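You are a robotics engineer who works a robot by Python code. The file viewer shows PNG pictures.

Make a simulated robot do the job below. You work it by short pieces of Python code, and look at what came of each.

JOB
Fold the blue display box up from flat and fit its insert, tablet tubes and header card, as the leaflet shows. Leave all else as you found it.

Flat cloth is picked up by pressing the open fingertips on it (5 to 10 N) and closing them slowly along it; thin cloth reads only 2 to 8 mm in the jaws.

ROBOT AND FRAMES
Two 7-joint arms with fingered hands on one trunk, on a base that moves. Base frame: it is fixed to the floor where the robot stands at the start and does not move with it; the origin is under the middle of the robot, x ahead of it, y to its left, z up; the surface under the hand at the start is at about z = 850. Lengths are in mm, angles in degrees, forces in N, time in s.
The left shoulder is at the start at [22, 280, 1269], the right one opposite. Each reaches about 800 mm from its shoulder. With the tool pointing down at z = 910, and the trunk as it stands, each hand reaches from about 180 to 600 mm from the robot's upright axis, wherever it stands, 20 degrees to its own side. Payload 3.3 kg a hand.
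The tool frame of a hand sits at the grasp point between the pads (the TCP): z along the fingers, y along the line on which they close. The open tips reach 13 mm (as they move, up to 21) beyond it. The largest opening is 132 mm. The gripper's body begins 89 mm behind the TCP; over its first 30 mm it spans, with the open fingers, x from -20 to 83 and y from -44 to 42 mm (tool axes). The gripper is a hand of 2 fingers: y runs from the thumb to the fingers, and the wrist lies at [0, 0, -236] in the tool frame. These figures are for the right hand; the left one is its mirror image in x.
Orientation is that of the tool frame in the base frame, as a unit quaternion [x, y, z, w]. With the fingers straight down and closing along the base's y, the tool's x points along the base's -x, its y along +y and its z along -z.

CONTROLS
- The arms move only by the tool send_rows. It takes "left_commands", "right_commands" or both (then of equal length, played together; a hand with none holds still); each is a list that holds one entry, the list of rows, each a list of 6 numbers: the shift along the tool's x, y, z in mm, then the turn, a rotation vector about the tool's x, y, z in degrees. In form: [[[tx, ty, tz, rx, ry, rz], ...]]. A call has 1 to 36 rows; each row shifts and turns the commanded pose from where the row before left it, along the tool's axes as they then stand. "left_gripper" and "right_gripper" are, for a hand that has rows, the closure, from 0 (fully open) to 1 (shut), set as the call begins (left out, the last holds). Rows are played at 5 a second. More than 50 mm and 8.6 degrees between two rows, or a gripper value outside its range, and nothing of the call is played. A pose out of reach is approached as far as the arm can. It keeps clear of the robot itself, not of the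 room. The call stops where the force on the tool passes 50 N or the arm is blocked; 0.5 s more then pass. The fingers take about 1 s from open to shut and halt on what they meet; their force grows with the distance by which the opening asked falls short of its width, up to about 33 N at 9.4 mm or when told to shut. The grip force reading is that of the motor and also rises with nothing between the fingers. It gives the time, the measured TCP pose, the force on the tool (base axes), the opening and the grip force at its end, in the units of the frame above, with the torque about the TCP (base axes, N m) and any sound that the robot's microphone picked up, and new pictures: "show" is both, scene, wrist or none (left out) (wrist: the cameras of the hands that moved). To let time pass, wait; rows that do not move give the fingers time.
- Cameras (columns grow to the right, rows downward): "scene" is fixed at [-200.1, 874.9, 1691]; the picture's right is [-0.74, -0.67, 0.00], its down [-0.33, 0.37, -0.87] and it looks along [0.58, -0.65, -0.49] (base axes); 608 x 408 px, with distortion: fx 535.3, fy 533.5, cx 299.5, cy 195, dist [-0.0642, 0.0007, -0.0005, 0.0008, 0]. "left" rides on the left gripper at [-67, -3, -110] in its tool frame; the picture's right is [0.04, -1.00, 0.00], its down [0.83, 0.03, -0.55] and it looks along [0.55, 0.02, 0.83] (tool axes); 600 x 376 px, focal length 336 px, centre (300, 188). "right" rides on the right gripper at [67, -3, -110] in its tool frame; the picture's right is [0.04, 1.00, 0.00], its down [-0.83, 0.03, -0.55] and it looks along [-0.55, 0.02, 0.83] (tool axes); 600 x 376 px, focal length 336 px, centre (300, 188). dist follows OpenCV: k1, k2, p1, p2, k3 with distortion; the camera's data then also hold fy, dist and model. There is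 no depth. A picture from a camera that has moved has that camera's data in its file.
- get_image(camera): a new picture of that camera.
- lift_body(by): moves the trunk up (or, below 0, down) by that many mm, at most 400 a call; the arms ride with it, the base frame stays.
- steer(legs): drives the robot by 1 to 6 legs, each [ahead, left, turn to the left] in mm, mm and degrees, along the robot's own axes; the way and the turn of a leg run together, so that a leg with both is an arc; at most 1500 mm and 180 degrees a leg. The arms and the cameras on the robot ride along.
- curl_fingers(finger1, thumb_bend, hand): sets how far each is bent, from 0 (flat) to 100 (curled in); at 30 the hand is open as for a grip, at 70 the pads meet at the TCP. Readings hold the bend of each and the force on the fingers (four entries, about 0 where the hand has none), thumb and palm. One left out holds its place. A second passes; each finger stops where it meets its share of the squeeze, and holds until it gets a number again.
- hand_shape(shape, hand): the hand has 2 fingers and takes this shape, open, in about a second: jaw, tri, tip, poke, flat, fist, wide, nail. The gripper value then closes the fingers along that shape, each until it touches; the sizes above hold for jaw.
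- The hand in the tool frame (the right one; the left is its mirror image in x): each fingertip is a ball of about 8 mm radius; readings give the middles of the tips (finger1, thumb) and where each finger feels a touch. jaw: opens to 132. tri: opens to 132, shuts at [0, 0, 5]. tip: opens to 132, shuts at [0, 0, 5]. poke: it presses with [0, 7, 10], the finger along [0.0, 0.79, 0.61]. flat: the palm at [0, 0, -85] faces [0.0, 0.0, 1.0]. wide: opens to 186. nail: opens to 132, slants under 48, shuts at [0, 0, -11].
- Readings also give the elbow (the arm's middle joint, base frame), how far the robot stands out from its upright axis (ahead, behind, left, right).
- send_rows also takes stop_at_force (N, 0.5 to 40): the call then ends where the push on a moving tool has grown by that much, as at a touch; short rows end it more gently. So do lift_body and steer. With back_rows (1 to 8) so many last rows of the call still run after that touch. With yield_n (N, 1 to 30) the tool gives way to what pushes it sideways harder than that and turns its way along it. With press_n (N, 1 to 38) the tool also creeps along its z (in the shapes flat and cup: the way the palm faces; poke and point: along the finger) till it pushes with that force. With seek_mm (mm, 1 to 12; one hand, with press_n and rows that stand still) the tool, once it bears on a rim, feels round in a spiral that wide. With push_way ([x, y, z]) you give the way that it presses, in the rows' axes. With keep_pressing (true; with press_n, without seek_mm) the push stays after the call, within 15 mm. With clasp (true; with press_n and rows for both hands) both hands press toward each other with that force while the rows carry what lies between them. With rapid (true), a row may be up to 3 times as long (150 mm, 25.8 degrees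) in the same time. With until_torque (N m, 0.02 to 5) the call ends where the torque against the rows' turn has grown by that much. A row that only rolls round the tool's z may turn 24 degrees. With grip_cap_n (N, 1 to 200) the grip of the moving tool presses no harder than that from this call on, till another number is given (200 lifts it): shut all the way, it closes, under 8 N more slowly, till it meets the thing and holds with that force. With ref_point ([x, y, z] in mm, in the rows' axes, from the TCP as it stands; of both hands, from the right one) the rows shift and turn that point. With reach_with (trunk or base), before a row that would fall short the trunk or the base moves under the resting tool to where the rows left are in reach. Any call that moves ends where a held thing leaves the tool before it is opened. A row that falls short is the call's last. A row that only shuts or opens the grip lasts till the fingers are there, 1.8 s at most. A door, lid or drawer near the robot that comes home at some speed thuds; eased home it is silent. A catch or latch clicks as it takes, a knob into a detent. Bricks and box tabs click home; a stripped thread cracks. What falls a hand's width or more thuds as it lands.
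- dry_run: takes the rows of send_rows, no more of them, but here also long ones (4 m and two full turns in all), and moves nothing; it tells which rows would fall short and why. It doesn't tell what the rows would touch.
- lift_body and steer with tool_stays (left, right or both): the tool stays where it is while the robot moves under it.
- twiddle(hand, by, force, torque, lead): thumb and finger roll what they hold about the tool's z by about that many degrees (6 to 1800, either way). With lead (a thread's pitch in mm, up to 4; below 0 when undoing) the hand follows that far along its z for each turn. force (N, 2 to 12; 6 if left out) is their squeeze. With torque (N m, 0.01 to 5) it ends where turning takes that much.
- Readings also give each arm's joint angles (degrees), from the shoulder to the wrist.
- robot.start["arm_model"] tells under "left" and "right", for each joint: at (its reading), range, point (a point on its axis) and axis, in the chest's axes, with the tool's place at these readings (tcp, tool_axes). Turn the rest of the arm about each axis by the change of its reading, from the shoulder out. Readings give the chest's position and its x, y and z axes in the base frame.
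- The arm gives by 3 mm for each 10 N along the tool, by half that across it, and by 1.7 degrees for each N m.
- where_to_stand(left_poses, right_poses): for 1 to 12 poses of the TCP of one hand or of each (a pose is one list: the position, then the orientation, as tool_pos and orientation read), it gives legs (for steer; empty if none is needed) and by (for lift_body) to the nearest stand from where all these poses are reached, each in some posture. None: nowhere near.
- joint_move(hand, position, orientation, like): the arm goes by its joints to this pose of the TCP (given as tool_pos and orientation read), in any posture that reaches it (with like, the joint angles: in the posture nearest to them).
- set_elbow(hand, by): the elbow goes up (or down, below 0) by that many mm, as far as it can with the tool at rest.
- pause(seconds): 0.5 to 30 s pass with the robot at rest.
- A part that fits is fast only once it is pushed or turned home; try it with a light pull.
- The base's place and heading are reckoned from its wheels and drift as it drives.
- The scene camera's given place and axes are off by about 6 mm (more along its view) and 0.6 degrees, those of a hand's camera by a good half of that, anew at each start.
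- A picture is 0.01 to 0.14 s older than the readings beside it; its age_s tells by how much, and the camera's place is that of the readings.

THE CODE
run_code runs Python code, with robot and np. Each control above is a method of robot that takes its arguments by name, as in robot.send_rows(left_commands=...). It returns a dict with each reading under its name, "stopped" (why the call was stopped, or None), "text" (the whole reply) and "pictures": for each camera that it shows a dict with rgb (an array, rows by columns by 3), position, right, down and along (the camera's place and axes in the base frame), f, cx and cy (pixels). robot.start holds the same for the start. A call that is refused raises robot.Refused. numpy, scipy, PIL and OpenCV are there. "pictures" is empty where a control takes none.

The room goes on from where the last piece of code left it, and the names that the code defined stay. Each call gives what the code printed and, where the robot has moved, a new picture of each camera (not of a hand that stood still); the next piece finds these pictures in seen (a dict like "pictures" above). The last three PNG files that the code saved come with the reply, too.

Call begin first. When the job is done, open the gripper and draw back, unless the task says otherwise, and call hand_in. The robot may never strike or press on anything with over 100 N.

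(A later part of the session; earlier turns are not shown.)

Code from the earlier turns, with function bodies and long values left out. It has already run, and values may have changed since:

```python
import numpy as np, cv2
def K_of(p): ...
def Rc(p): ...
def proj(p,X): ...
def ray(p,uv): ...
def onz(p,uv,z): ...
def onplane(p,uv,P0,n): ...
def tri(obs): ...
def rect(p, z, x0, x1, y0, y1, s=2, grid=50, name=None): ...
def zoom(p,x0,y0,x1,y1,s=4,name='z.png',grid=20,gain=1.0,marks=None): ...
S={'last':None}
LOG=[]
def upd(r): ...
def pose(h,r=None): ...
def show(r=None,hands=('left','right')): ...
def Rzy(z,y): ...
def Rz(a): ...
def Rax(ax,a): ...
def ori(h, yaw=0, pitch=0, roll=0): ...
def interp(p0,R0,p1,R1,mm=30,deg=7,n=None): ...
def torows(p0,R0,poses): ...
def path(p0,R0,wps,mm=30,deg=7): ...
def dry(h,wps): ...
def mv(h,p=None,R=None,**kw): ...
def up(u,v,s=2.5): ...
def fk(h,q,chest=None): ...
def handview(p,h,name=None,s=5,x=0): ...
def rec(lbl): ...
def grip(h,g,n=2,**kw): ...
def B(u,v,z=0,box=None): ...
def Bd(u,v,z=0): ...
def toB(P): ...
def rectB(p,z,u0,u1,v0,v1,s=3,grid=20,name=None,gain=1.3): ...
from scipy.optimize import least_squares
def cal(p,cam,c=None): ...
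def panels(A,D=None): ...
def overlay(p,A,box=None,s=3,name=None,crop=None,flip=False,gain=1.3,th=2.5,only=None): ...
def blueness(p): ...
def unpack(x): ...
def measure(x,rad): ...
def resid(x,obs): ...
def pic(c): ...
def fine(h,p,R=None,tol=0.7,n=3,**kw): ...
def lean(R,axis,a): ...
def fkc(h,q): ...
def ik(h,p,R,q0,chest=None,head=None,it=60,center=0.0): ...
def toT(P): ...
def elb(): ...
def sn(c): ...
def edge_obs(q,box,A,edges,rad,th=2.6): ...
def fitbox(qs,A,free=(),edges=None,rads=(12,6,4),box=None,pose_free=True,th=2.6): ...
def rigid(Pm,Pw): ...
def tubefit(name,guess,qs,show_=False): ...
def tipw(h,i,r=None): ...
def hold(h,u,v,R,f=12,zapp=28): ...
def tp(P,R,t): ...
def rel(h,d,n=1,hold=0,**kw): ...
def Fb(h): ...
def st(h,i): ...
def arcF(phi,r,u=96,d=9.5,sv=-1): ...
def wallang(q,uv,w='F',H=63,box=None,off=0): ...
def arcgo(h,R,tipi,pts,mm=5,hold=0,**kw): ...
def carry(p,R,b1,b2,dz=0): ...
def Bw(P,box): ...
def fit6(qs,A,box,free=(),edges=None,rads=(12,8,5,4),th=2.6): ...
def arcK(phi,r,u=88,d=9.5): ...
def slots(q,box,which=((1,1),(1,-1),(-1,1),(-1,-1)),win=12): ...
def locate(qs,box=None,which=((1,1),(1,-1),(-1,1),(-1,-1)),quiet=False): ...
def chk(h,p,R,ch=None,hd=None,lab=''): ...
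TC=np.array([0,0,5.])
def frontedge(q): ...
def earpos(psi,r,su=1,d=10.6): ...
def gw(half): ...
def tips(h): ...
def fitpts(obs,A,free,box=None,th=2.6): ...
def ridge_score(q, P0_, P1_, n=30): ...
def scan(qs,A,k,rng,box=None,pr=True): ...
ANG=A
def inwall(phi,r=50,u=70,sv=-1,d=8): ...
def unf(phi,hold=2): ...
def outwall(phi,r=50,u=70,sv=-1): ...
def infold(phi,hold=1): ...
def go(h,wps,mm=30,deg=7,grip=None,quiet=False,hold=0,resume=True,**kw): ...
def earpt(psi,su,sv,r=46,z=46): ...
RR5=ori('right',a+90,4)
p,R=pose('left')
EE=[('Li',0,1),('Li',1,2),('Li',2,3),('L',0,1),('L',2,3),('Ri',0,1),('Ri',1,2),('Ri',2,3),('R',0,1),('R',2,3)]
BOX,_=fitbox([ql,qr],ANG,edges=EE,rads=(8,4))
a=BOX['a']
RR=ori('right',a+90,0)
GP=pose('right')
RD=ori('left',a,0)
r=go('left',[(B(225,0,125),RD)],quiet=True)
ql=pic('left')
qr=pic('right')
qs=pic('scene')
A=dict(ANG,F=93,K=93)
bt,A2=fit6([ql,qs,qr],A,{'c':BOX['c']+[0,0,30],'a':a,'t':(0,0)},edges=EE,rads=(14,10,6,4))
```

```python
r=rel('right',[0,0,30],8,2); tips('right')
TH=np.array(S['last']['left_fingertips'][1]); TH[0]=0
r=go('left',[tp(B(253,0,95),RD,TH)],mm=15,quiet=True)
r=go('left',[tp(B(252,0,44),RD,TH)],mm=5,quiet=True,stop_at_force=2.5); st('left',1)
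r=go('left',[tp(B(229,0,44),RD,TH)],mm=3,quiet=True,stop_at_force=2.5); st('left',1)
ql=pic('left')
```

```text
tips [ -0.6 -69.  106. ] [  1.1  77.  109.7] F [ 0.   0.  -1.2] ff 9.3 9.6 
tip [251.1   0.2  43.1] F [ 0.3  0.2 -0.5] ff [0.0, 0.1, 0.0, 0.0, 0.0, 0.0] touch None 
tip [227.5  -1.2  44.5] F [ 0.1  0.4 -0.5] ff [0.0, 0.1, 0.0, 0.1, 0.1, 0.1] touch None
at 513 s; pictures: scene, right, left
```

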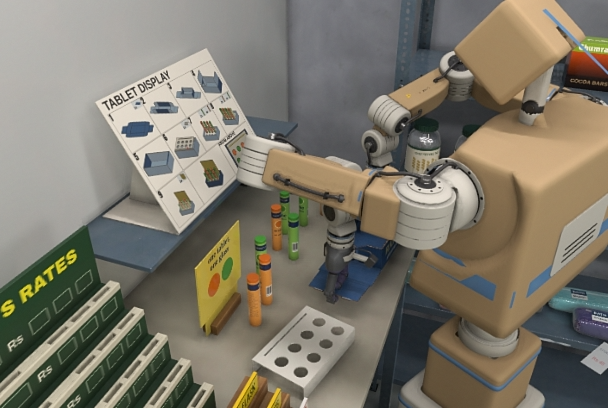

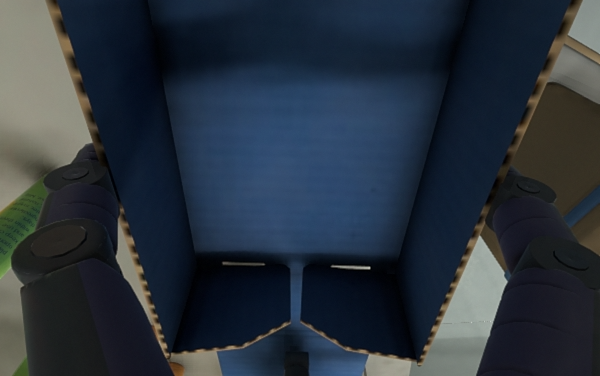

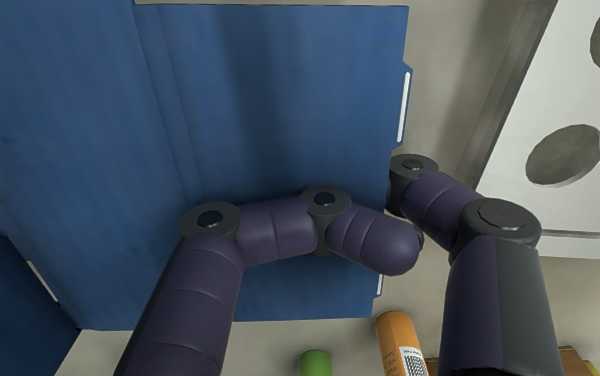

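```python
def go2(L,R_,n,hold=0,**kw):
    a={}
    for h,tg in (('left',L),('right',R_)):
        p0,R0=pose(h); a[h+'_commands']=[torows(p0,R0,interp(p0,R0,np.array(tg[0]),tg[1],n=n))+[[0.]*6]*hold]
    r=upd(robot.send_rows(**a,**kw)); LOG.append(r['text'])
    if r['stopped']: print('STOP',r['stopped'])
    return r
r=go2(tp(B(224,0,44),RD,TH),(GP[0]+[0,0,30],GP[1]),8); st('left',1); tips('right')
r=go2(tp(B(213,0,45),RD,TH),(GP[0]+[0,0,3],GP[1]),8); st('left',1); tips('right')
r=rel('right',[0,0,-8],5,0,stop_at_force=7); st('left',1); tips('right')
ql=pic('left'); qs=pic('scene'); zoom(qs,260,180,440,350,5,'a.png',gain=1.4);
```

```text
tip [223.1   1.4  51.5] F [ 0.4 -0.5 -0.5] ff [0.1, 0.0, 0.0, 0.1, 0.9, 0.0] touch [None, [0.4, -29.1, -22.3]] 
  tips [ -1.6 -72.   75.5] [-1.  73.7 77.8] F [-0.6  0.7 -0.1] ff 9.4 9.7 
tip [206.    0.9  53.4] F [ 1.6 -0.6 -0.3] ff [4.9, 0.0, 0.0, 0.0, 6.5, 0.1] touch [[-0.7, -9.0, -23.9], [-1.0, -4.6, -16.4]] 
  tips [  1.6 -69.5  48.3] [ 3.1 76.2 52.3] F [-1.4 -0.1  2.4] ff 9.3 10.1 
tip [212.7   1.1  58. ] F [ 1.6  0.6 -0.2] ff [0.1, 0.1, 0.0, 0.0, 1.1, 0.0] touch [None, [-0.2, -10.5, -20.2]] stopped in row 2 (left hand): the held thing left the tool; the commanded pose is now the measured one
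  tips [  2.  -69.4  49.1] [ 3.5 76.3 53.1] F [-0.4  0.9  0.9] ff 9.3 9.9 stopped in row 2 (left hand): the held thing left the tool; the commanded pose is now the measured one
at 518 s; pictures: scene, right, left, a.png
```

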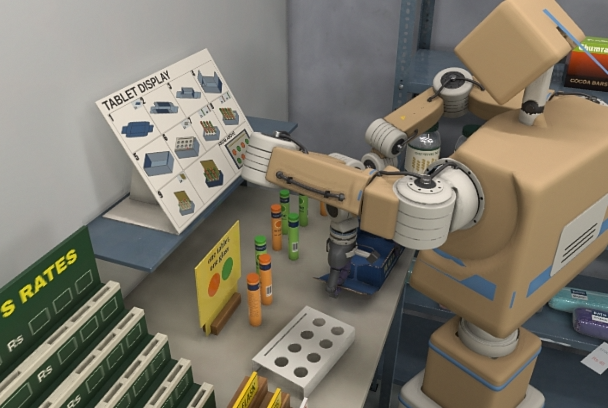

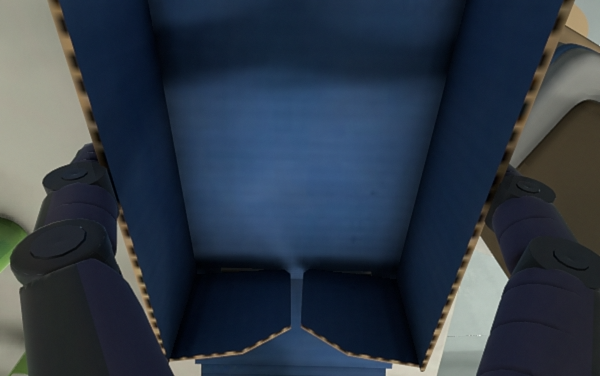

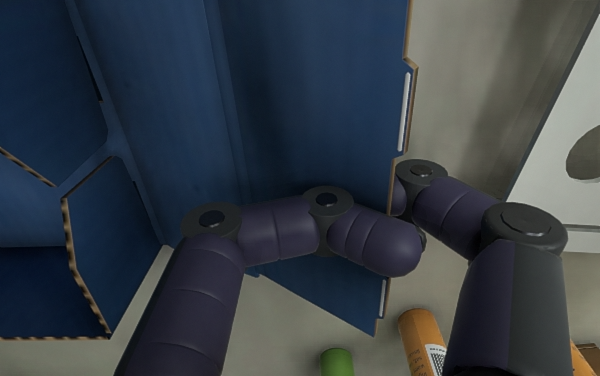

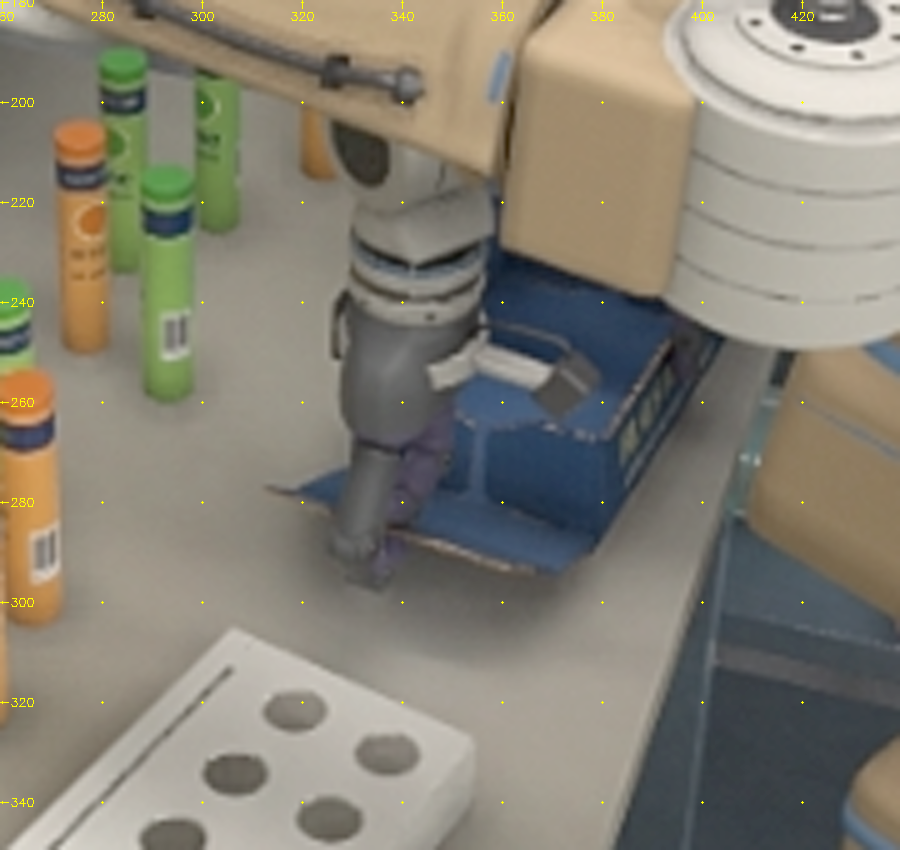

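```python
r=rel('right',[0,0,-8],6,0,stop_at_force=6); st('left',1); tips('right'); print(toB(pose('right')[0]),S['last']['left_fingertips'])
ql=pic('left'); qs=pic('scene'); qr=pic('right')
zoom(ql,0,0,600,376,2,'a.png',gain=1.6)
A=fitpts([(ql,'Li',1,(374,336)),(ql,'Li',0,(257,272)),(qs,'Li',1,(313,277)),(qs,'Li',2,(371,293))],dict(ANG,F=93,K=93,L=20,Ls=10,Li=10),('L','Ls','Li'))
overlay(ql,A,s=2,name='b.png');
```

```text
tip [211.4   0.3  58.1] F [ 0.7  0.6 -0.8] ff [0.4, 0.0, 0.0, 0.0, 1.2, 0.1] touch [[0.0, -9.0, -24.1], [0.0, -10.2, -20.0]] stopped in row 5 (right hand): the force on the tool changed by as much as was asked; the commanded pose now lies on the row's line, as far along as the tool got
  tips [  2.  -70.   46.1] [ 3.6 75.7 49.9] F [-0.2  0.3  1. ] ff 9.0 9.7 stopped in row 5 (right hand): the force on the tool changed by as much as was asked; the commanded pose now lies on the row's line, as far along as the tool got
[ 2.3 -1.6 51. ] [[0.0, -21.0, -44.0], [-0.5, -13.7, -15.3]]
{'L': 28.0, 'Ls': 0.1, 'Li': 7.3} res [-10.   -4.8   1.4   3.6  -0.4   1.4  -9.8   1.3]
at 520 s; pictures: scene, a.png, b.png
```

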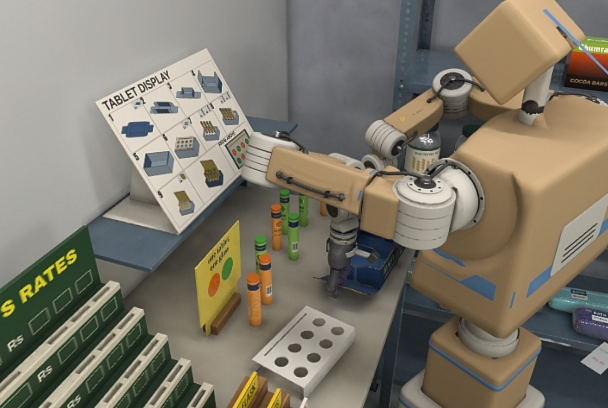

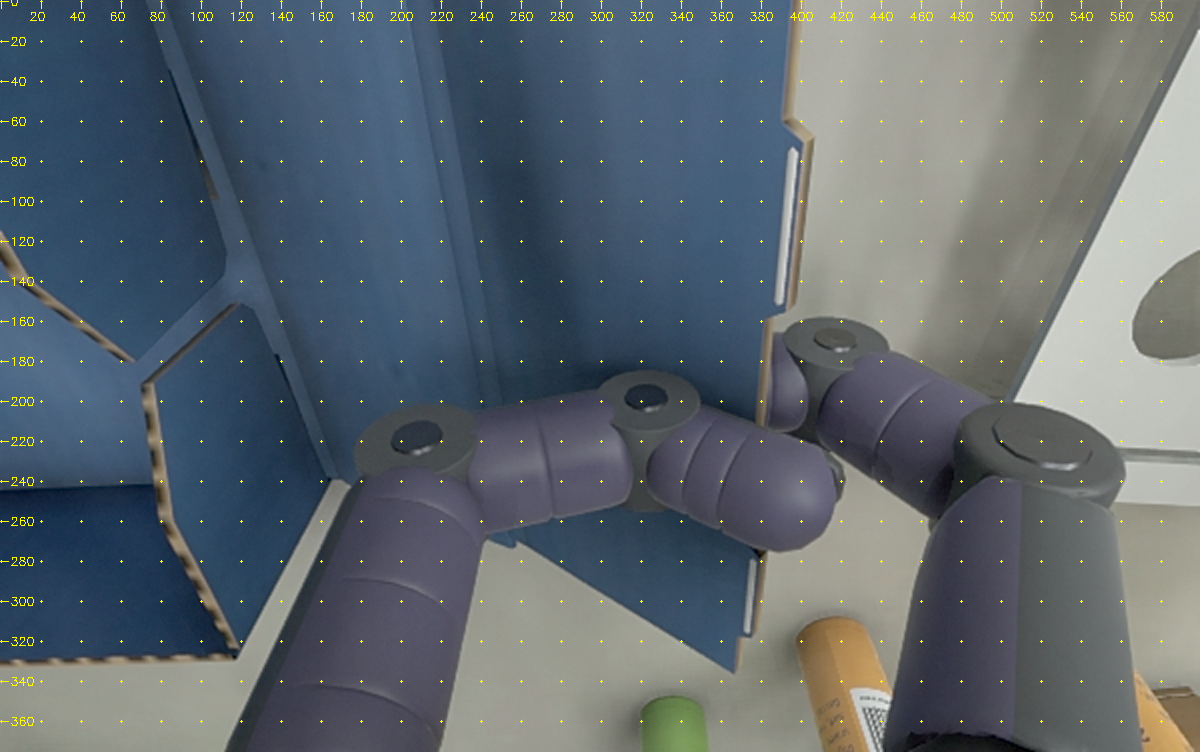

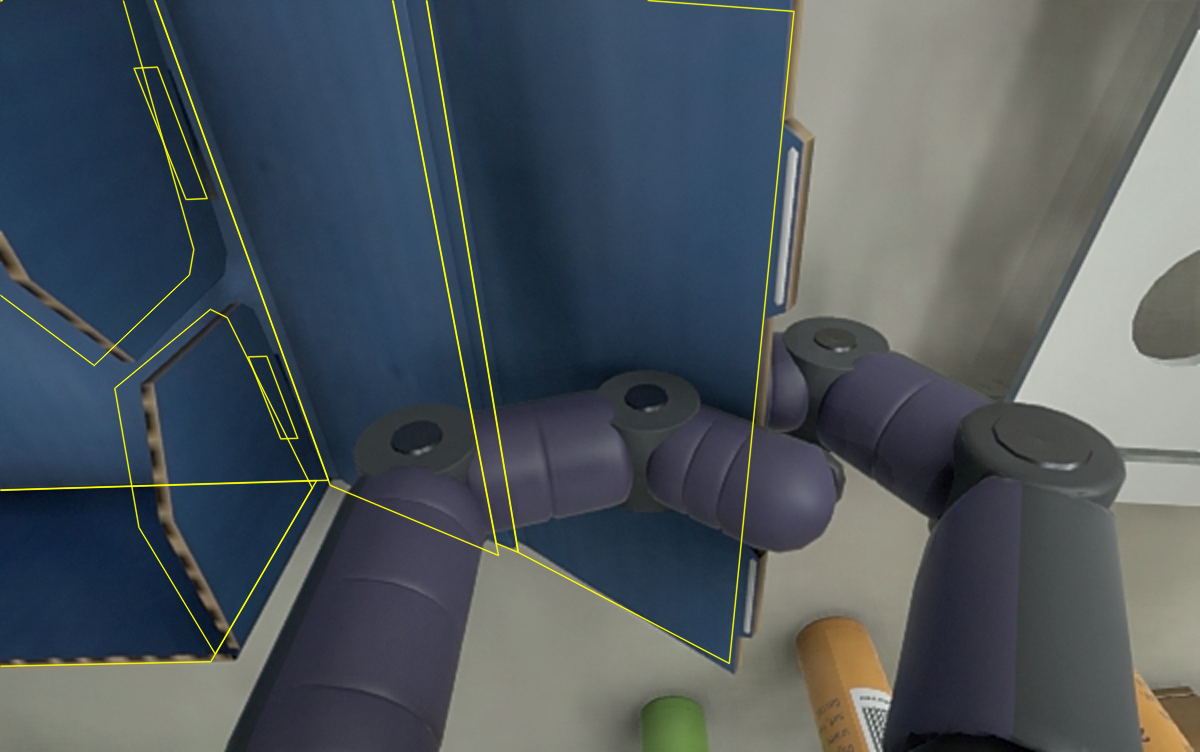

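```python
BOX={'c':BOX['c']+Bd(3,0.5,0),'a':BOX['a']}
def pol(ang,rad,su=1,v=0): return B(su*(109+rad*np.cos(np.radians(ang))),v,2.6+rad*np.sin(np.radians(ang)))
for ang,rad in [(36,118),(44,121),(52,122)]:
    r=arcgo('left',RD,1,[pol(ang,rad)],mm=4,stop_at_force=5); print(ang,S['last']['left_fingertips'][1],end=' '); st('left',1)
    if r['stopped']: break
tips('right')
```

```text
36 [-0.2, -14.6, -14.3] tip [205.3  -1.1  71.9] F [ 0.8 -0.4 -0.6] ff [1.3, 0.0, 0.0, 0.0, 2.2, 0.1] touch [[-0.1, -17.5, -30.3], [-0.8, -10.6, -18.4]] 
44 [0.4, -15.9, -13.8] tip [196.7  -0.3  84.3] F [ 0.2 -0.  -2.1] ff [1.2, 0.0, 0.1, 0.1, 2.3, 0.0] touch [[-0.2, -15.0, -29.8], [-0.2, -10.1, -18.4]] 
52 [0.4, -15.9, -13.8] tip [185.    0.6 101.2] F [ 0.4 -0.2 -1.4] ff [1.8, 0.0, 0.0, 0.0, 2.7, 0.0] touch [[-0.5, -11.7, -26.3], [0.1, -10.2, -16.7]] 
  tips [  0.2 -70.3  46.9] [ 1.2 75.4 50.7] F [-0.4  1.3  3.8] ff 8.8 10.2
at 524 s; pictures: scene, left
```

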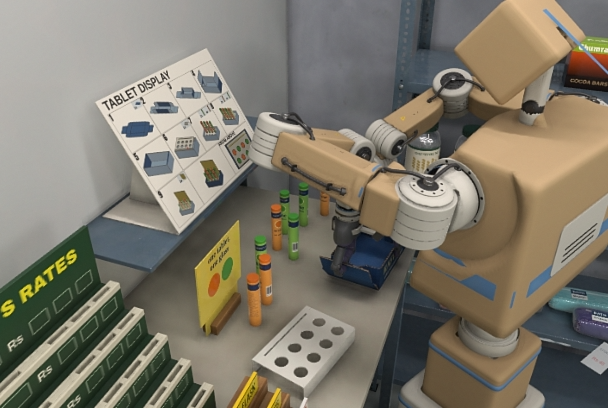

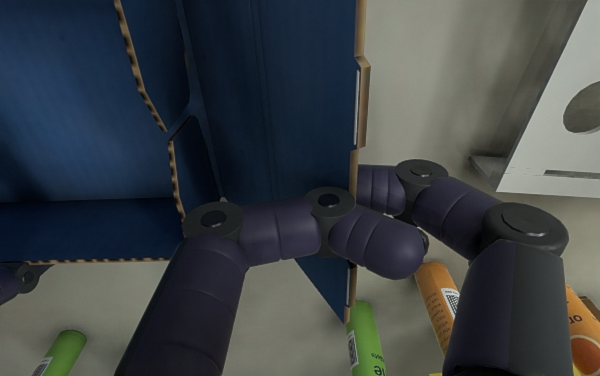

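```python
for ang,rad in [(60,122),(67,122)]:
    r=arcgo('left',RD,1,[pol(ang,rad)],mm=4,stop_at_force=5); print(ang,S['last']['left_fingertips'][1],end=' '); st('left',1)
    if r['stopped']: break
r=arcgo('left',RD,1,[pol(55,123),pol(45,124),pol(36,128),pol(30,138),pol(28,155)],mm=5,stop_at_force=6); st('left',1)
r=go('left',[(B(250,0,130),RD),(B(215,-10,150),RD)],mm=15,quiet=True)
upd(robot.hand_shape(shape='jaw',hand='left'))
ql=pic('left'); zoom(ql,0,0,600,376,2,'a.png',gain=1.6);
```

```text
60 [0.0, -16.2, -13.0] tip [170.1   1.  106.3] F [ 0.6  0.1 -1.9] ff [2.4, 0.1, 0.1, 0.0, 3.7, 0.0] touch [[0.2, -10.7, -25.7], [0.3, -10.8, -15.7]] 
67 [0.8, -15.0, -15.0] tip [156.1  -0.1 118.2] F [ 0.7 -0.3 -1. ] ff [0.2, 0.0, 0.0, 0.1, 1.0, 0.1] touch [None, [-0.1, -8.2, -16.0]] 
tip [241.4  -1.1  72. ] F [-0.3  0.5 -0.4] ff [0.1, 0.0, 0.1, 0.0, 0.0, 0.0] touch None
at 535 s; pictures: scene, left, a.png
```

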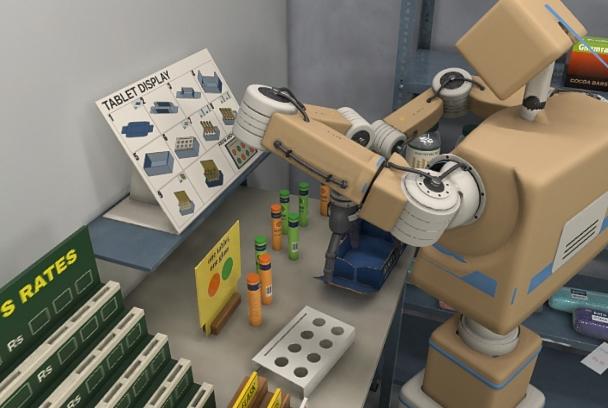

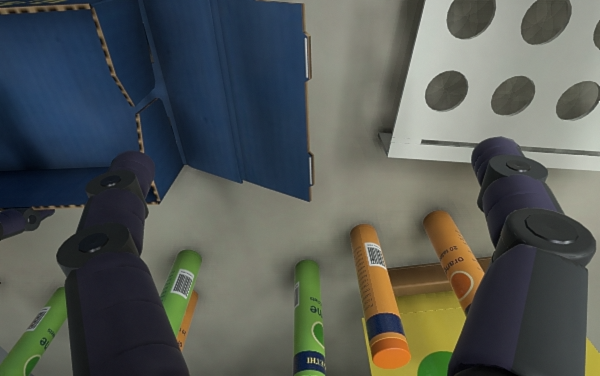

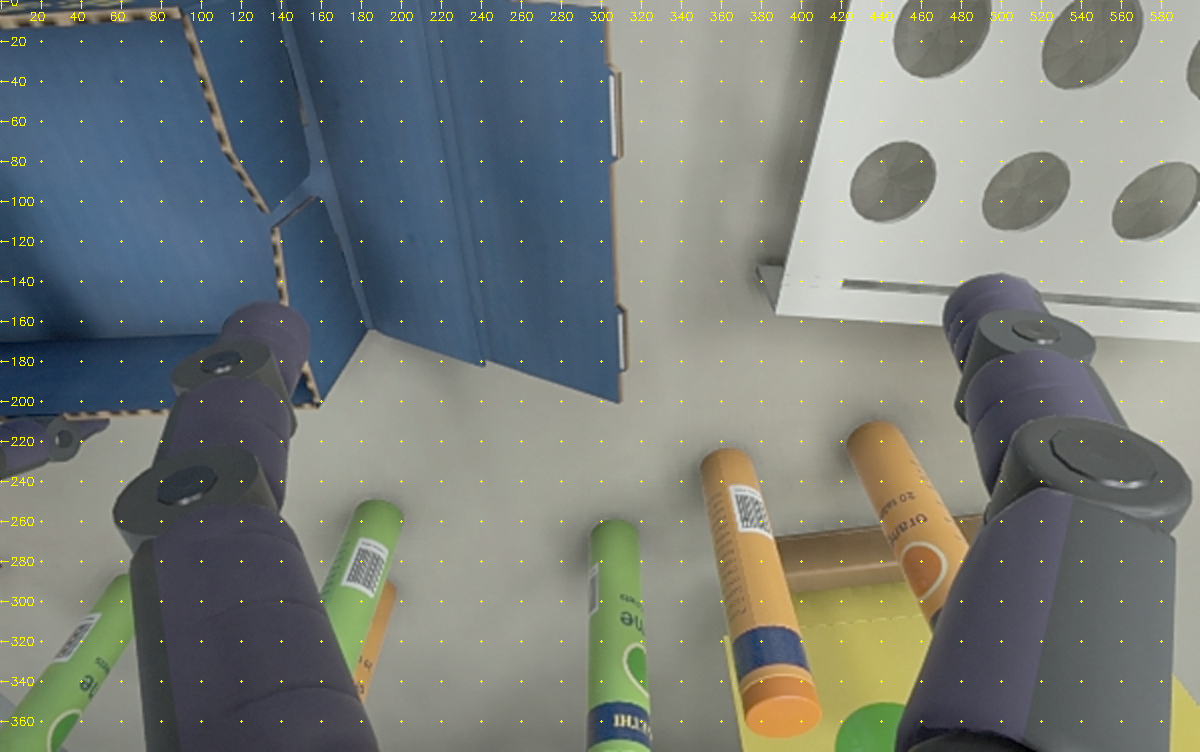

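```python
def fitall(obs,A,free,box=None,th=2.6,wpose=(.05,.05,.1)):
    box=box or BOX
    def un(x): 
        A2=dict(A); A2.update({k:float(v) for k,v in zip(free,x[3:])}); return {'c':np.array([x[0],x[1],box['c'][2]]),'a':float(x[2])},A2
    x0=np.array([box['c'][0],box['c'][1],box['a']]+[A[k] for k in free],float)
    def res(x):
        b,A2=un(x); PN=panels(A2)
        return np.concatenate([proj(q,Bw(PN[k][i]+[0,0,th],b))-uv for q,k,i,uv in obs]+[(x-x0)*np.r_[wpose,[1/30]*len(free)]])
    s=least_squares(res,x0); b,A2=un(s.x)
    print(b,{k:round(A2[k],1) for k in free},'res',np.round(s.fun[:2*len(obs)],1)); return b,A2
ANG.update(F=93,K=93,L=30,Ls=0,Li=0,FL=92,KL=92)
b,A=fitall([(ql,'L',0,(185,164)),(ql,'L',1,(242,182)),(ql,'Li',1,(308.5,200.5)),(ql,'Li',2,(302,3)),(ql,'K',1,(158,201)),(ql,'F',1,(92,6))],ANG,('L','Li','F','K'),wpose=(.3,.3,2))
overlay(ql,A,b,s=2,name='a.png'); print(toB(Bw(panels(A)['Li'],b)))
```

```text
{'c': array([411.9, -93.7, 850. ]), 'a': 13.599540386636034} {'L': 30.9, 'Li': 8.0, 'F': 94.1, 'K': 92.2} res [ 2.1  0.1  0.4 -0.1 -0.   2.1  1.  -1.2 -1.9  0.6 -1.2  0.4]
[[168.7  60.4  35.9]
 [215.2  57.6  73.4]
 [215.6 -63.3  73.4]
 [169.1 -66.3  35.9]]
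at 535 s; pictures: a.png
```

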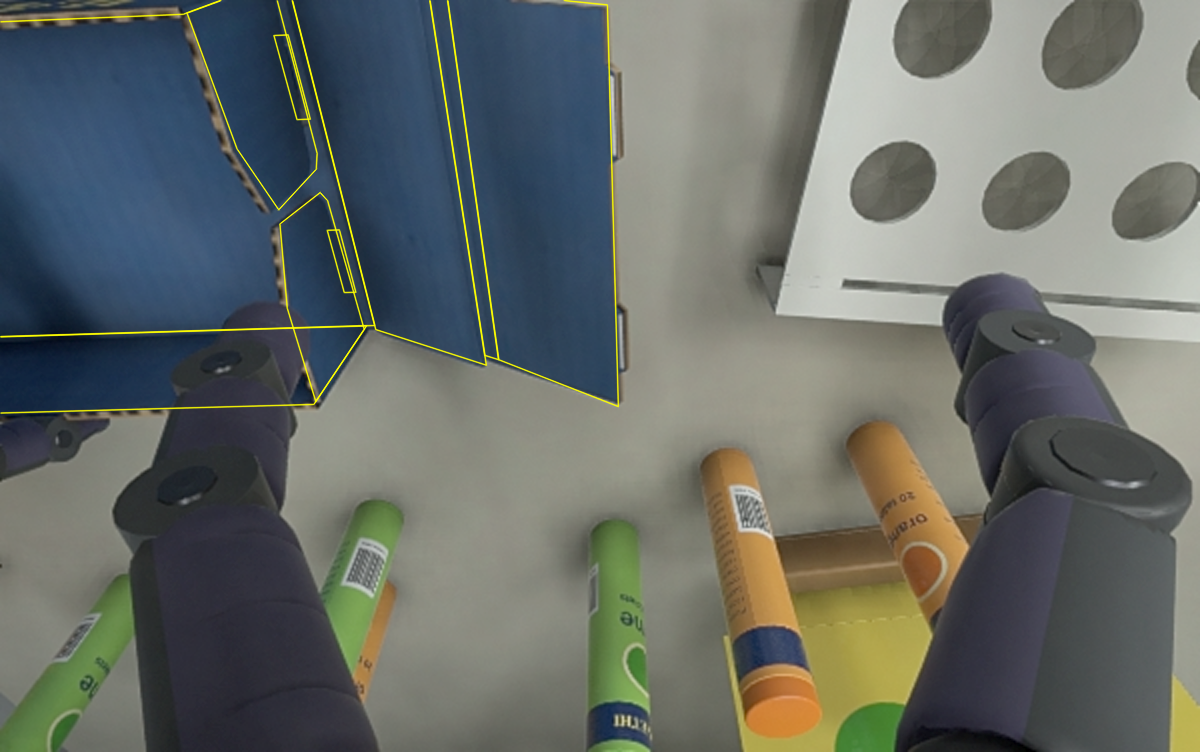

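```python
ANG=A; BOX={'c':(BOX['c']+b['c'])/2,'a':13.7}; a=BOX['a']
RB=ori('left',a-90,22)
r=go('left',[tp(B(240,0,130),RB,TC),tp(B(236,0,62),RB,TC)],mm=15,grip=0.8,quiet=True); tips('left')
for P in [(216,64),(197,86),(175,102),(150,113),(128,118),(112,119)]:
    r=go('left',[tp(B(P[0],0,P[1]),RB,TC)],mm=4,quiet=True,stop_at_force=6); tips('left')
    if r['stopped']: break
tips('right')
ql=pic('left'); qr=pic('right'); qs=pic('scene'); zoom(qs,280,170,440,330,6,'a.png',gain=1.4);
```

```text
tips [236.1 -19.8  62.3] [236.4  22.7  63.4] F [ 0.3 -0.2 -0.5] ff 0.0 0.0 
  tips [216.2 -22.7  65.7] [216.8  18.3  66.7] F [ 2.6 -0.8  2.1] ff 1.2 2.4 
  tips [197.3 -22.4  84.3] [196.8  21.3  85.2] F [ 1.  -0.5 -0.5] ff 0.0 0.4 
  tips [174.4 -21.6 100.1] [174.6  22.4 100.5] F [ 1.3 -0.2 -0.5] ff 0.1 0.4 
  tips [151.3 -21.8 113.1] [151.5  22.2 113.1] F [ 0.  -0.5 -0.4] ff 0.0 0.8 
  tips [127.6 -19.9 118.6] [127.4  22.7 119. ] F [ 0.8 -0.   0.2] ff 0.0 0.8 
  tips [111.6 -21.2 118.7] [111.8  22.2 119.2] F [ 1.8 -0.1 -0.5] ff 0.0 0.7 
  tips [ -0.  -68.6  45.7] [ 1.2 77.1 49.5] F [-0.1  0.6  2.2] ff 9.1 9.5
at 550 s; pictures: scene, left, a.png
```

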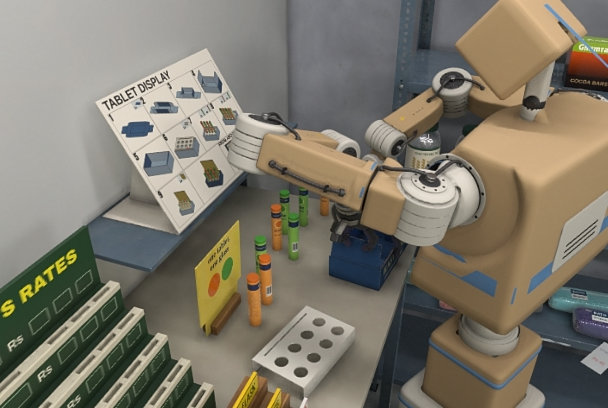

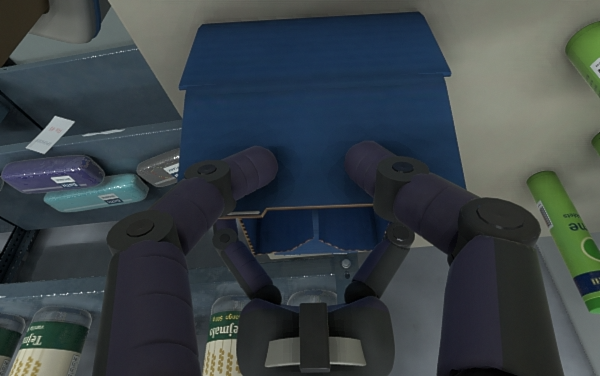

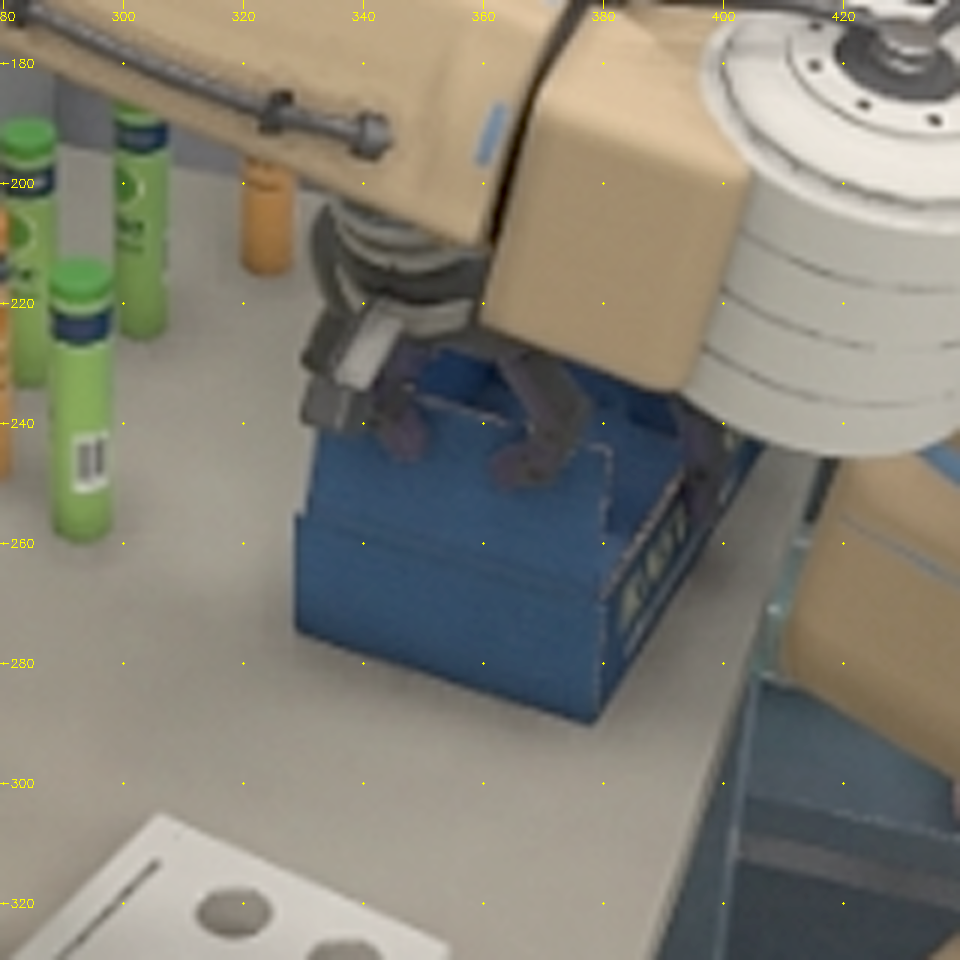

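```python
r=go('left',[tp(B(99,0,118),RB,TC)],mm=3,quiet=True,stop_at_force=6); tips('left')
r=upd(robot.pause(seconds=8)); tips('left')
r=go('left',[tp(B(130,0,118),RB,TC),tp(B(160,0,110),RB,TC),tp(B(195,0,100),RB,TC),tp(B(215,0,100),RB,TC)],mm=8,quiet=True); tips('left')
r=go('left',[(B(225,-10,175),RD)],mm=20,quiet=True,grip=0)
ql=pic('left'); zoom(ql,0,0,600,376,2,'a.png',gain=1.6);
```

```text
tips [ 99.9 -22.6 117.8] [100.   20.3 119. ] F [ 0.2  0.8 -0.4] ff 0.1 1.0 
  tips [100.  -22.7 117.9] [ 99.9  20.4 118.1] F [ 1.2  0.2 -0.2] ff 0.1 1.0 
  tips [213.8 -22.4  99.7] [213.   20.6 101.4] F [ 0.6  0.5 -0.5] ff 0.0 0.0
at 566 s; pictures: scene, left, a.png
```

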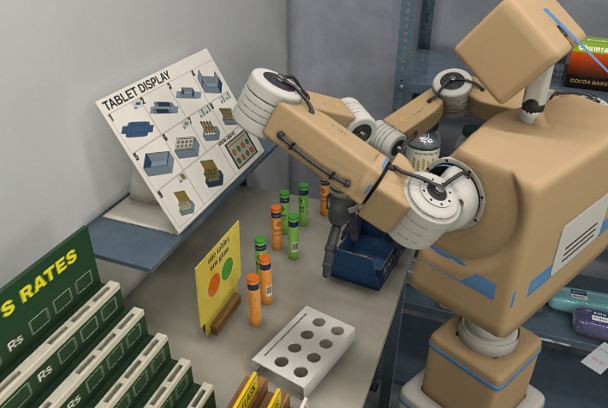

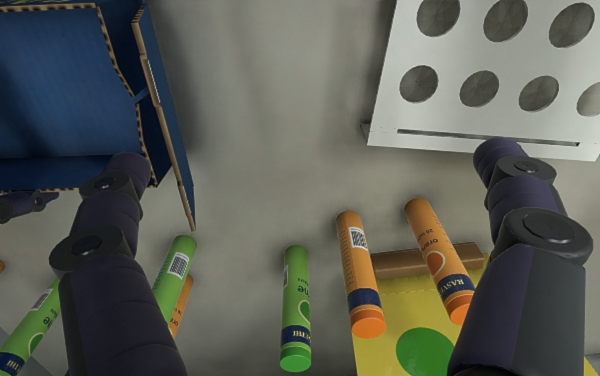

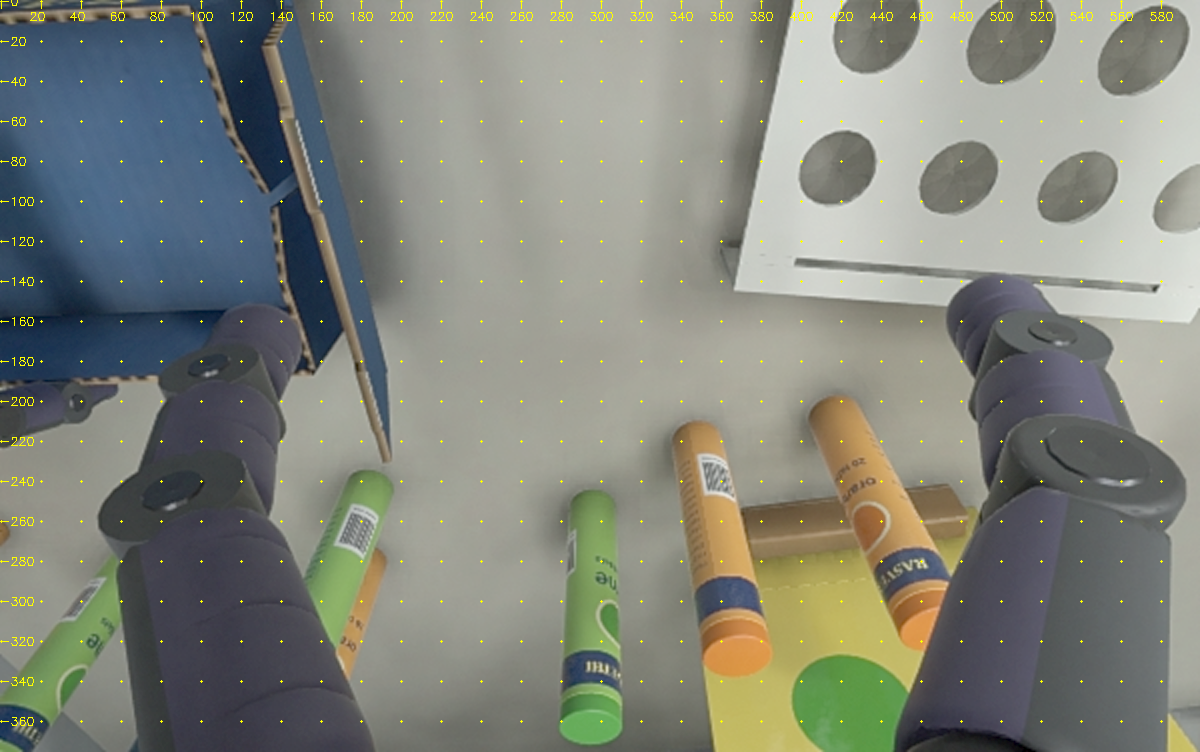

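```python
p,R=pose('right'); GP=(p,R)
r=go('left',[(B(260,-20,190),RD)],quiet=True)
d=Bd(85,-3,0)
r=go('right',[(p+[0,0,12],R),(p+d+[0,0,12],R)],mm=8,quiet=True); tips('right')
r=rel('right',[0,0,-15],10,0,stop_at_force=4); tips('right')
BOX={'c':BOX['c']+d,'a':a}
r=grip('right',gw(92),n=5); tips('right')
p,R=pose('right'); r=go('right',[(p+[0,0,75],R),(B(-100,0,135),ori('right',a+90,0))],mm=15,quiet=True); elb()
qr=pic('right'); ql=pic('left')
ANG.update(L=62,Li=15)
RE_=[('Ri',0,1),('Ri',1,2),('Ri',2,3),('R',0,1),('R',2,3)]
zoom(qr,0,0,600,376,2,'a.png',gain=1.6);
```

```text
SHORT right [ 14.7 -54.1  -0.5] chest axes: [[0.991, -0.1331, -0.0121], [0.1331, 0.9911, -0.0015], [0.0122, -0.0001, 0.9999]]
  tips [ 29.  -70.1  57.2] [30.2 75.5 61. ] F [-0.5  1.1 -1. ] ff 8.9 9.4 
  tips [ 29.8 -68.3  47.1] [31.3 77.4 50.9] F [-0.3  0.3  0.7] ff 9.1 9.5 stopped in row 10 (right hand): the force on the tool changed by as much as was asked; the commanded pose now lies on the row's line, as far along as the tool got
  tips [-55.8 -88.9  58. ] [-54.7  95.6  59.2] F [ 0.5 -0.5  0.6] ff 0.0 0.0 
  elbows T: L [ 455.7  191.2 1417.7] R [ 193.3 -386.5 1342.9] base [49.6, -30.6, -7.7] chest [58.7, -29.0, 1285.9]
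at 575 s; pictures: scene, right, left, a.png
```

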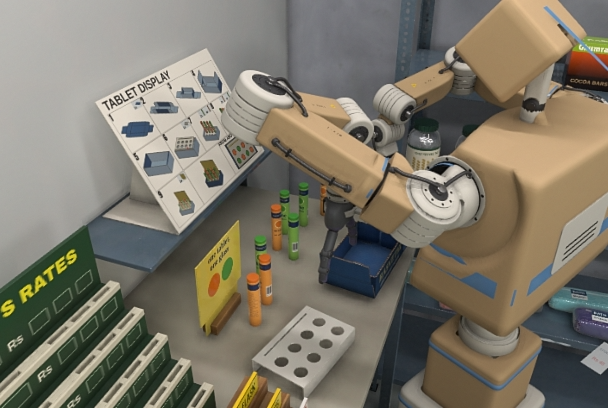

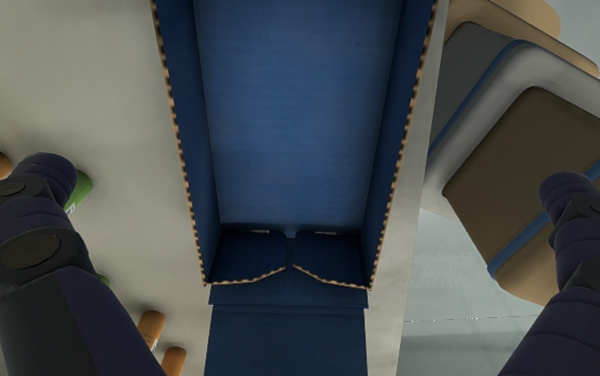

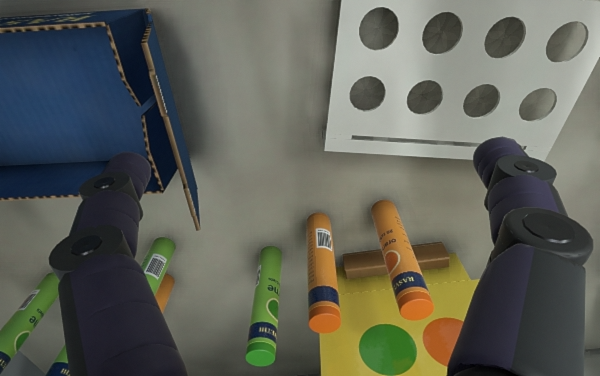

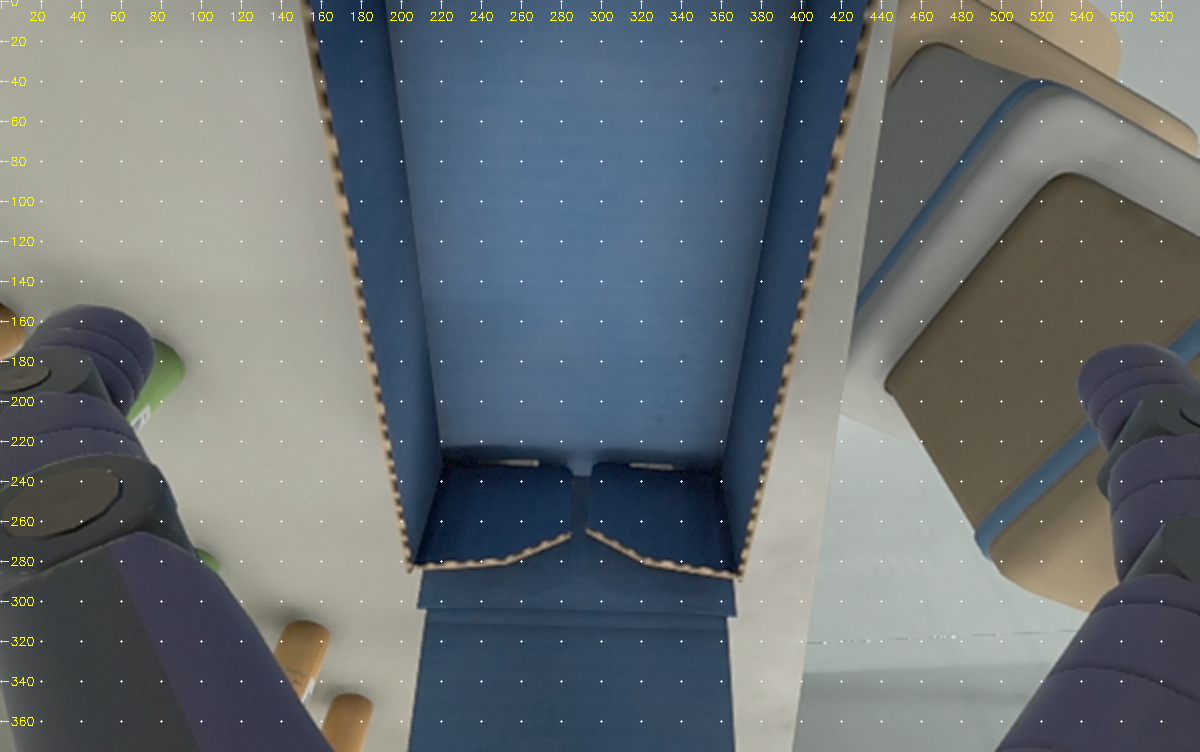

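```python
_go=go
def go(h,wps,strict=True,**kw):
    r=_go(h,wps,**kw); goal=[w for w in wps if w[0] is not None]
    if strict and goal and not r['stopped'] and 'press_n' not in kw and np.linalg.norm(pose(h)[0]-np.array(goal[-1][0]))>9: raise RuntimeError('fell short '+h+' '+str(pose(h)[0]-np.array(goal[-1][0])))
    if strict and r['stopped'] and 'as was asked' not in r['stopped']: raise RuntimeError(r['stopped'])
    return r
BOX={'c':BOX['c']-Bd(55,-3,0),'a':a}
r=go('right',[(B(-150,0,135),ori('right',a+90,0))],quiet=True); qr2=pic('right')
b,A=fitall([(qr,'K',1,(206,283)),(qr,'F',1,(368,286)),(ql,'K',1,(162,190)),(ql,'F',1,(107,26)),(ql,'Li',1,(198,229)),(ql,'Li',2,(142,41))],ANG,('L','Li','F','K'),wpose=(.05,.05,.2))
b,_=fitbox([qr2],A,edges=RE_,box=b,rads=(8,4)); BOX=b; ANG=A; a=BOX['a']
for k in ('F','K','FR','KR'): ANG[k]=scan([qr2],ANG,k,(70,120))
overlay(qr2,ANG,s=2,name='a.png')
RLp=ori('left',a-90,0)
dry('left',[(B(150,0,190),RLp),(B(0,0,170),RLp),(B(0,0,50),RLp),(B(55,-3,110),RLp)])
```

```text
{'c': array([407.5, -63.8, 850. ]), 'a': 14.310876428416444} {'L': 66.7, 'Li': 5.9, 'F': 94.3, 'K': 90.6} res [-0.1  4.2 -0.5  5.6 -2.4  0.8 -3.5  1.3 -0.7  0.   0.4 -0.3]
fit [16] rms 0.32 [411.1 -68.9 850. ] 14.08 {}
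F 93.0 score 28.5 median -1.3
K 91.0 score 32.9 median -19.4
FR 98.5 score -3.2 median -25.8
KR 92.5 score -4.0 median -28.2
every row is in reach
left fingertips at the last pose, as now bent (base frame): [[323.0, -34.0, 955.0], [467.0, 2.0, 956.0]]
at 576 s; pictures: scene, right, a.png
```

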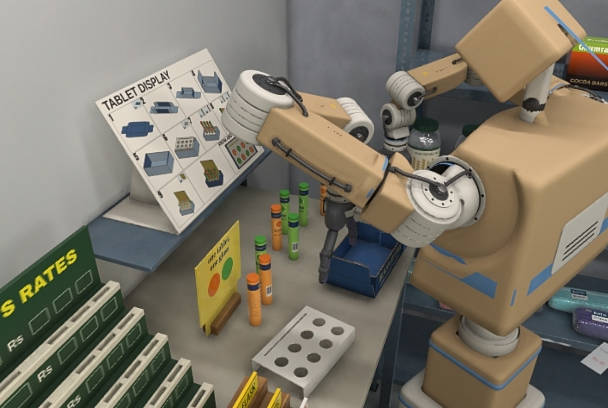

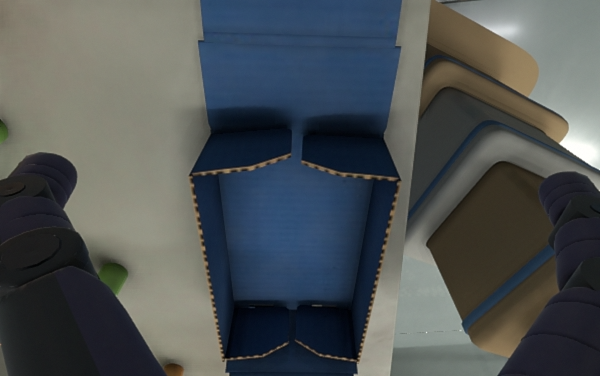

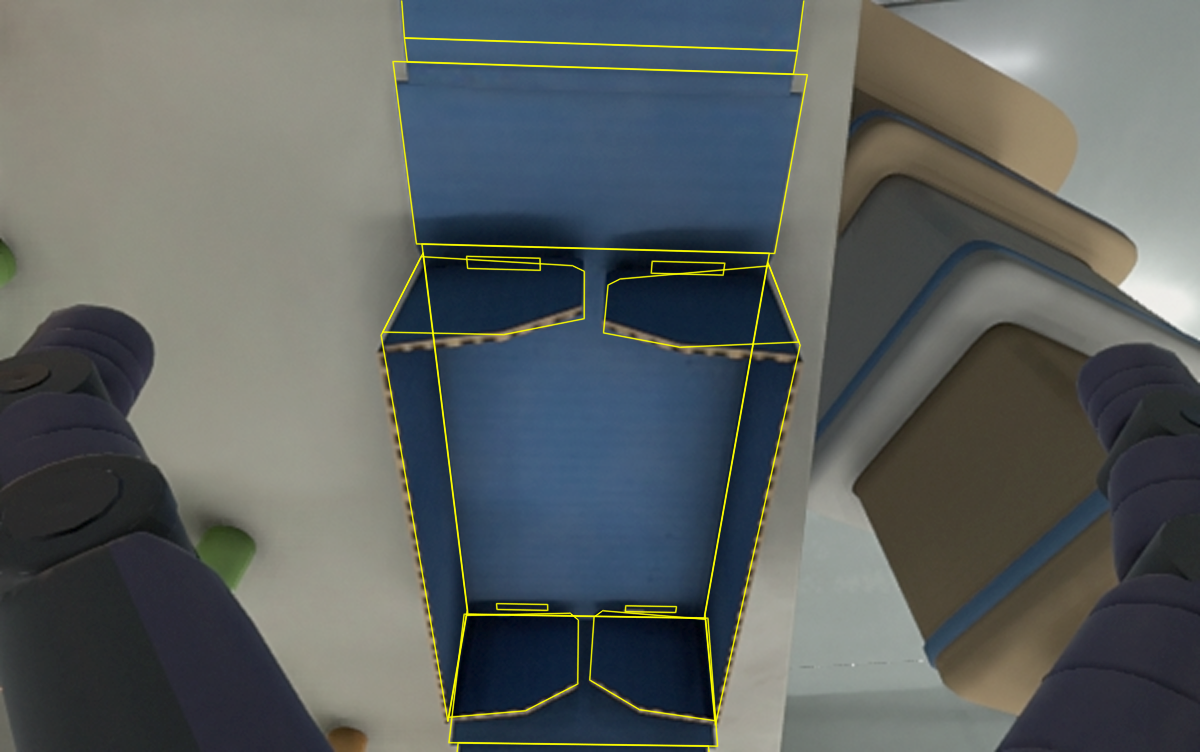

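```python
b,A=fitall([(qr2,'K',2,(192,176)),(qr2,'F',2,(398,179)),(qr2,'R',1,(197,40.5)),(qr2,'R',2,(401.5,46.5)),(qr2,'K',1,(225,360)),(qr2,'F',1,(357,361.5))],ANG,('F','K'),wpose=(.05,.05,.2)); BOX=b; a=BOX['a']
for k in ('F','K','FR','KR'): ANG[k]=scan([qr2],ANG,k,(70,120))
RLh=ori('left',a-90,6)
r=go('left',[(B(150,0,190),RLh),(B(15,-1,170),RLh),(B(15,-1,55),RLh)],mm=25,grip=0.72,quiet=True); print(fine('left',B(15,-1,42),RLh,tol=1))
hold('left',15,-1,RLh,f=14,zapp=26)
RR=ori('right',a+90,0)
r=go('right',[(B(-135,0,100),RR)],grip=gw(27),mm=15,quiet=True)
r=go('right',[(B(-135,0,53),RR)],mm=8,quiet=True,stop_at_force=4); tips('right')
r=go('right',[(B(-98,0,53),RR)],mm=3,quiet=True,stop_at_force=6,hold=3); tips('right')
r=go('right',[(B(-135,0,53),RR),(B(-150,0,120),RR)],mm=10,quiet=True)
upd(robot.hand_shape(shape='jaw',hand='right'))
qr=pic('right')
for k in ('F','K','FR','KR'): ANG[k]=scan([qr],ANG,k,(70,120))
overlay(qr,ANG,s=2,name='a.png');
```

```text
{'c': array([409. , -63.7, 850. ]), 'a': 14.290056098701145} {'F': 93.3, 'K': 91.1} res [-0.  -0.8 -0.3  0.4  0.1 -0.8  0.1 -1.2  0.1  3.4  0.1  3.3]
F 93.5 score 28.2 median 3.2
K 90.5 score 32.7 median -20.1
FR 92.0 score 19.2 median -26.7
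KR 86.0 score 24.1 median -30.2
[-0.9 -0.2  1. ]
t 587.5 stopped: None {}
  left [403.8 -47.8 867. ] y [-0.97, -0.24, -0.0] z [0.03, -0.09, -1.0] F [-2.5, 1.8, 12.6] w 37.0 g 0.1 J [91, -7, -124, 85, -51, 1, 25]
   at [16.7 -1.1 17. ]
  elbows T: L [ 416.6   -1.6 1284.2] R [ 160.2 -452.  1351.7] base [49.6, -30.6, -7.7] chest [57.1, -30.2, 1295.9]
  tips [-134.1  -27.5   49.1] [-134.2   27.    49. ] F [-0.1 -0.1  0.1] ff 0.1 0.1 
  tips [-96.7 -26.7  46. ] [-97.9  29.   45.5] F [-2.4  0.1  2.5] ff 1.2 0.7 
F 90.5 score 24.1 median -12.4
K 89.5 score 27.8 median -11.4
FR 102.5 score 26.5 median -23.1
KR 95.5 score 30.1 median -25.3
at 599 s; pictures: scene, right, left, a.png
```

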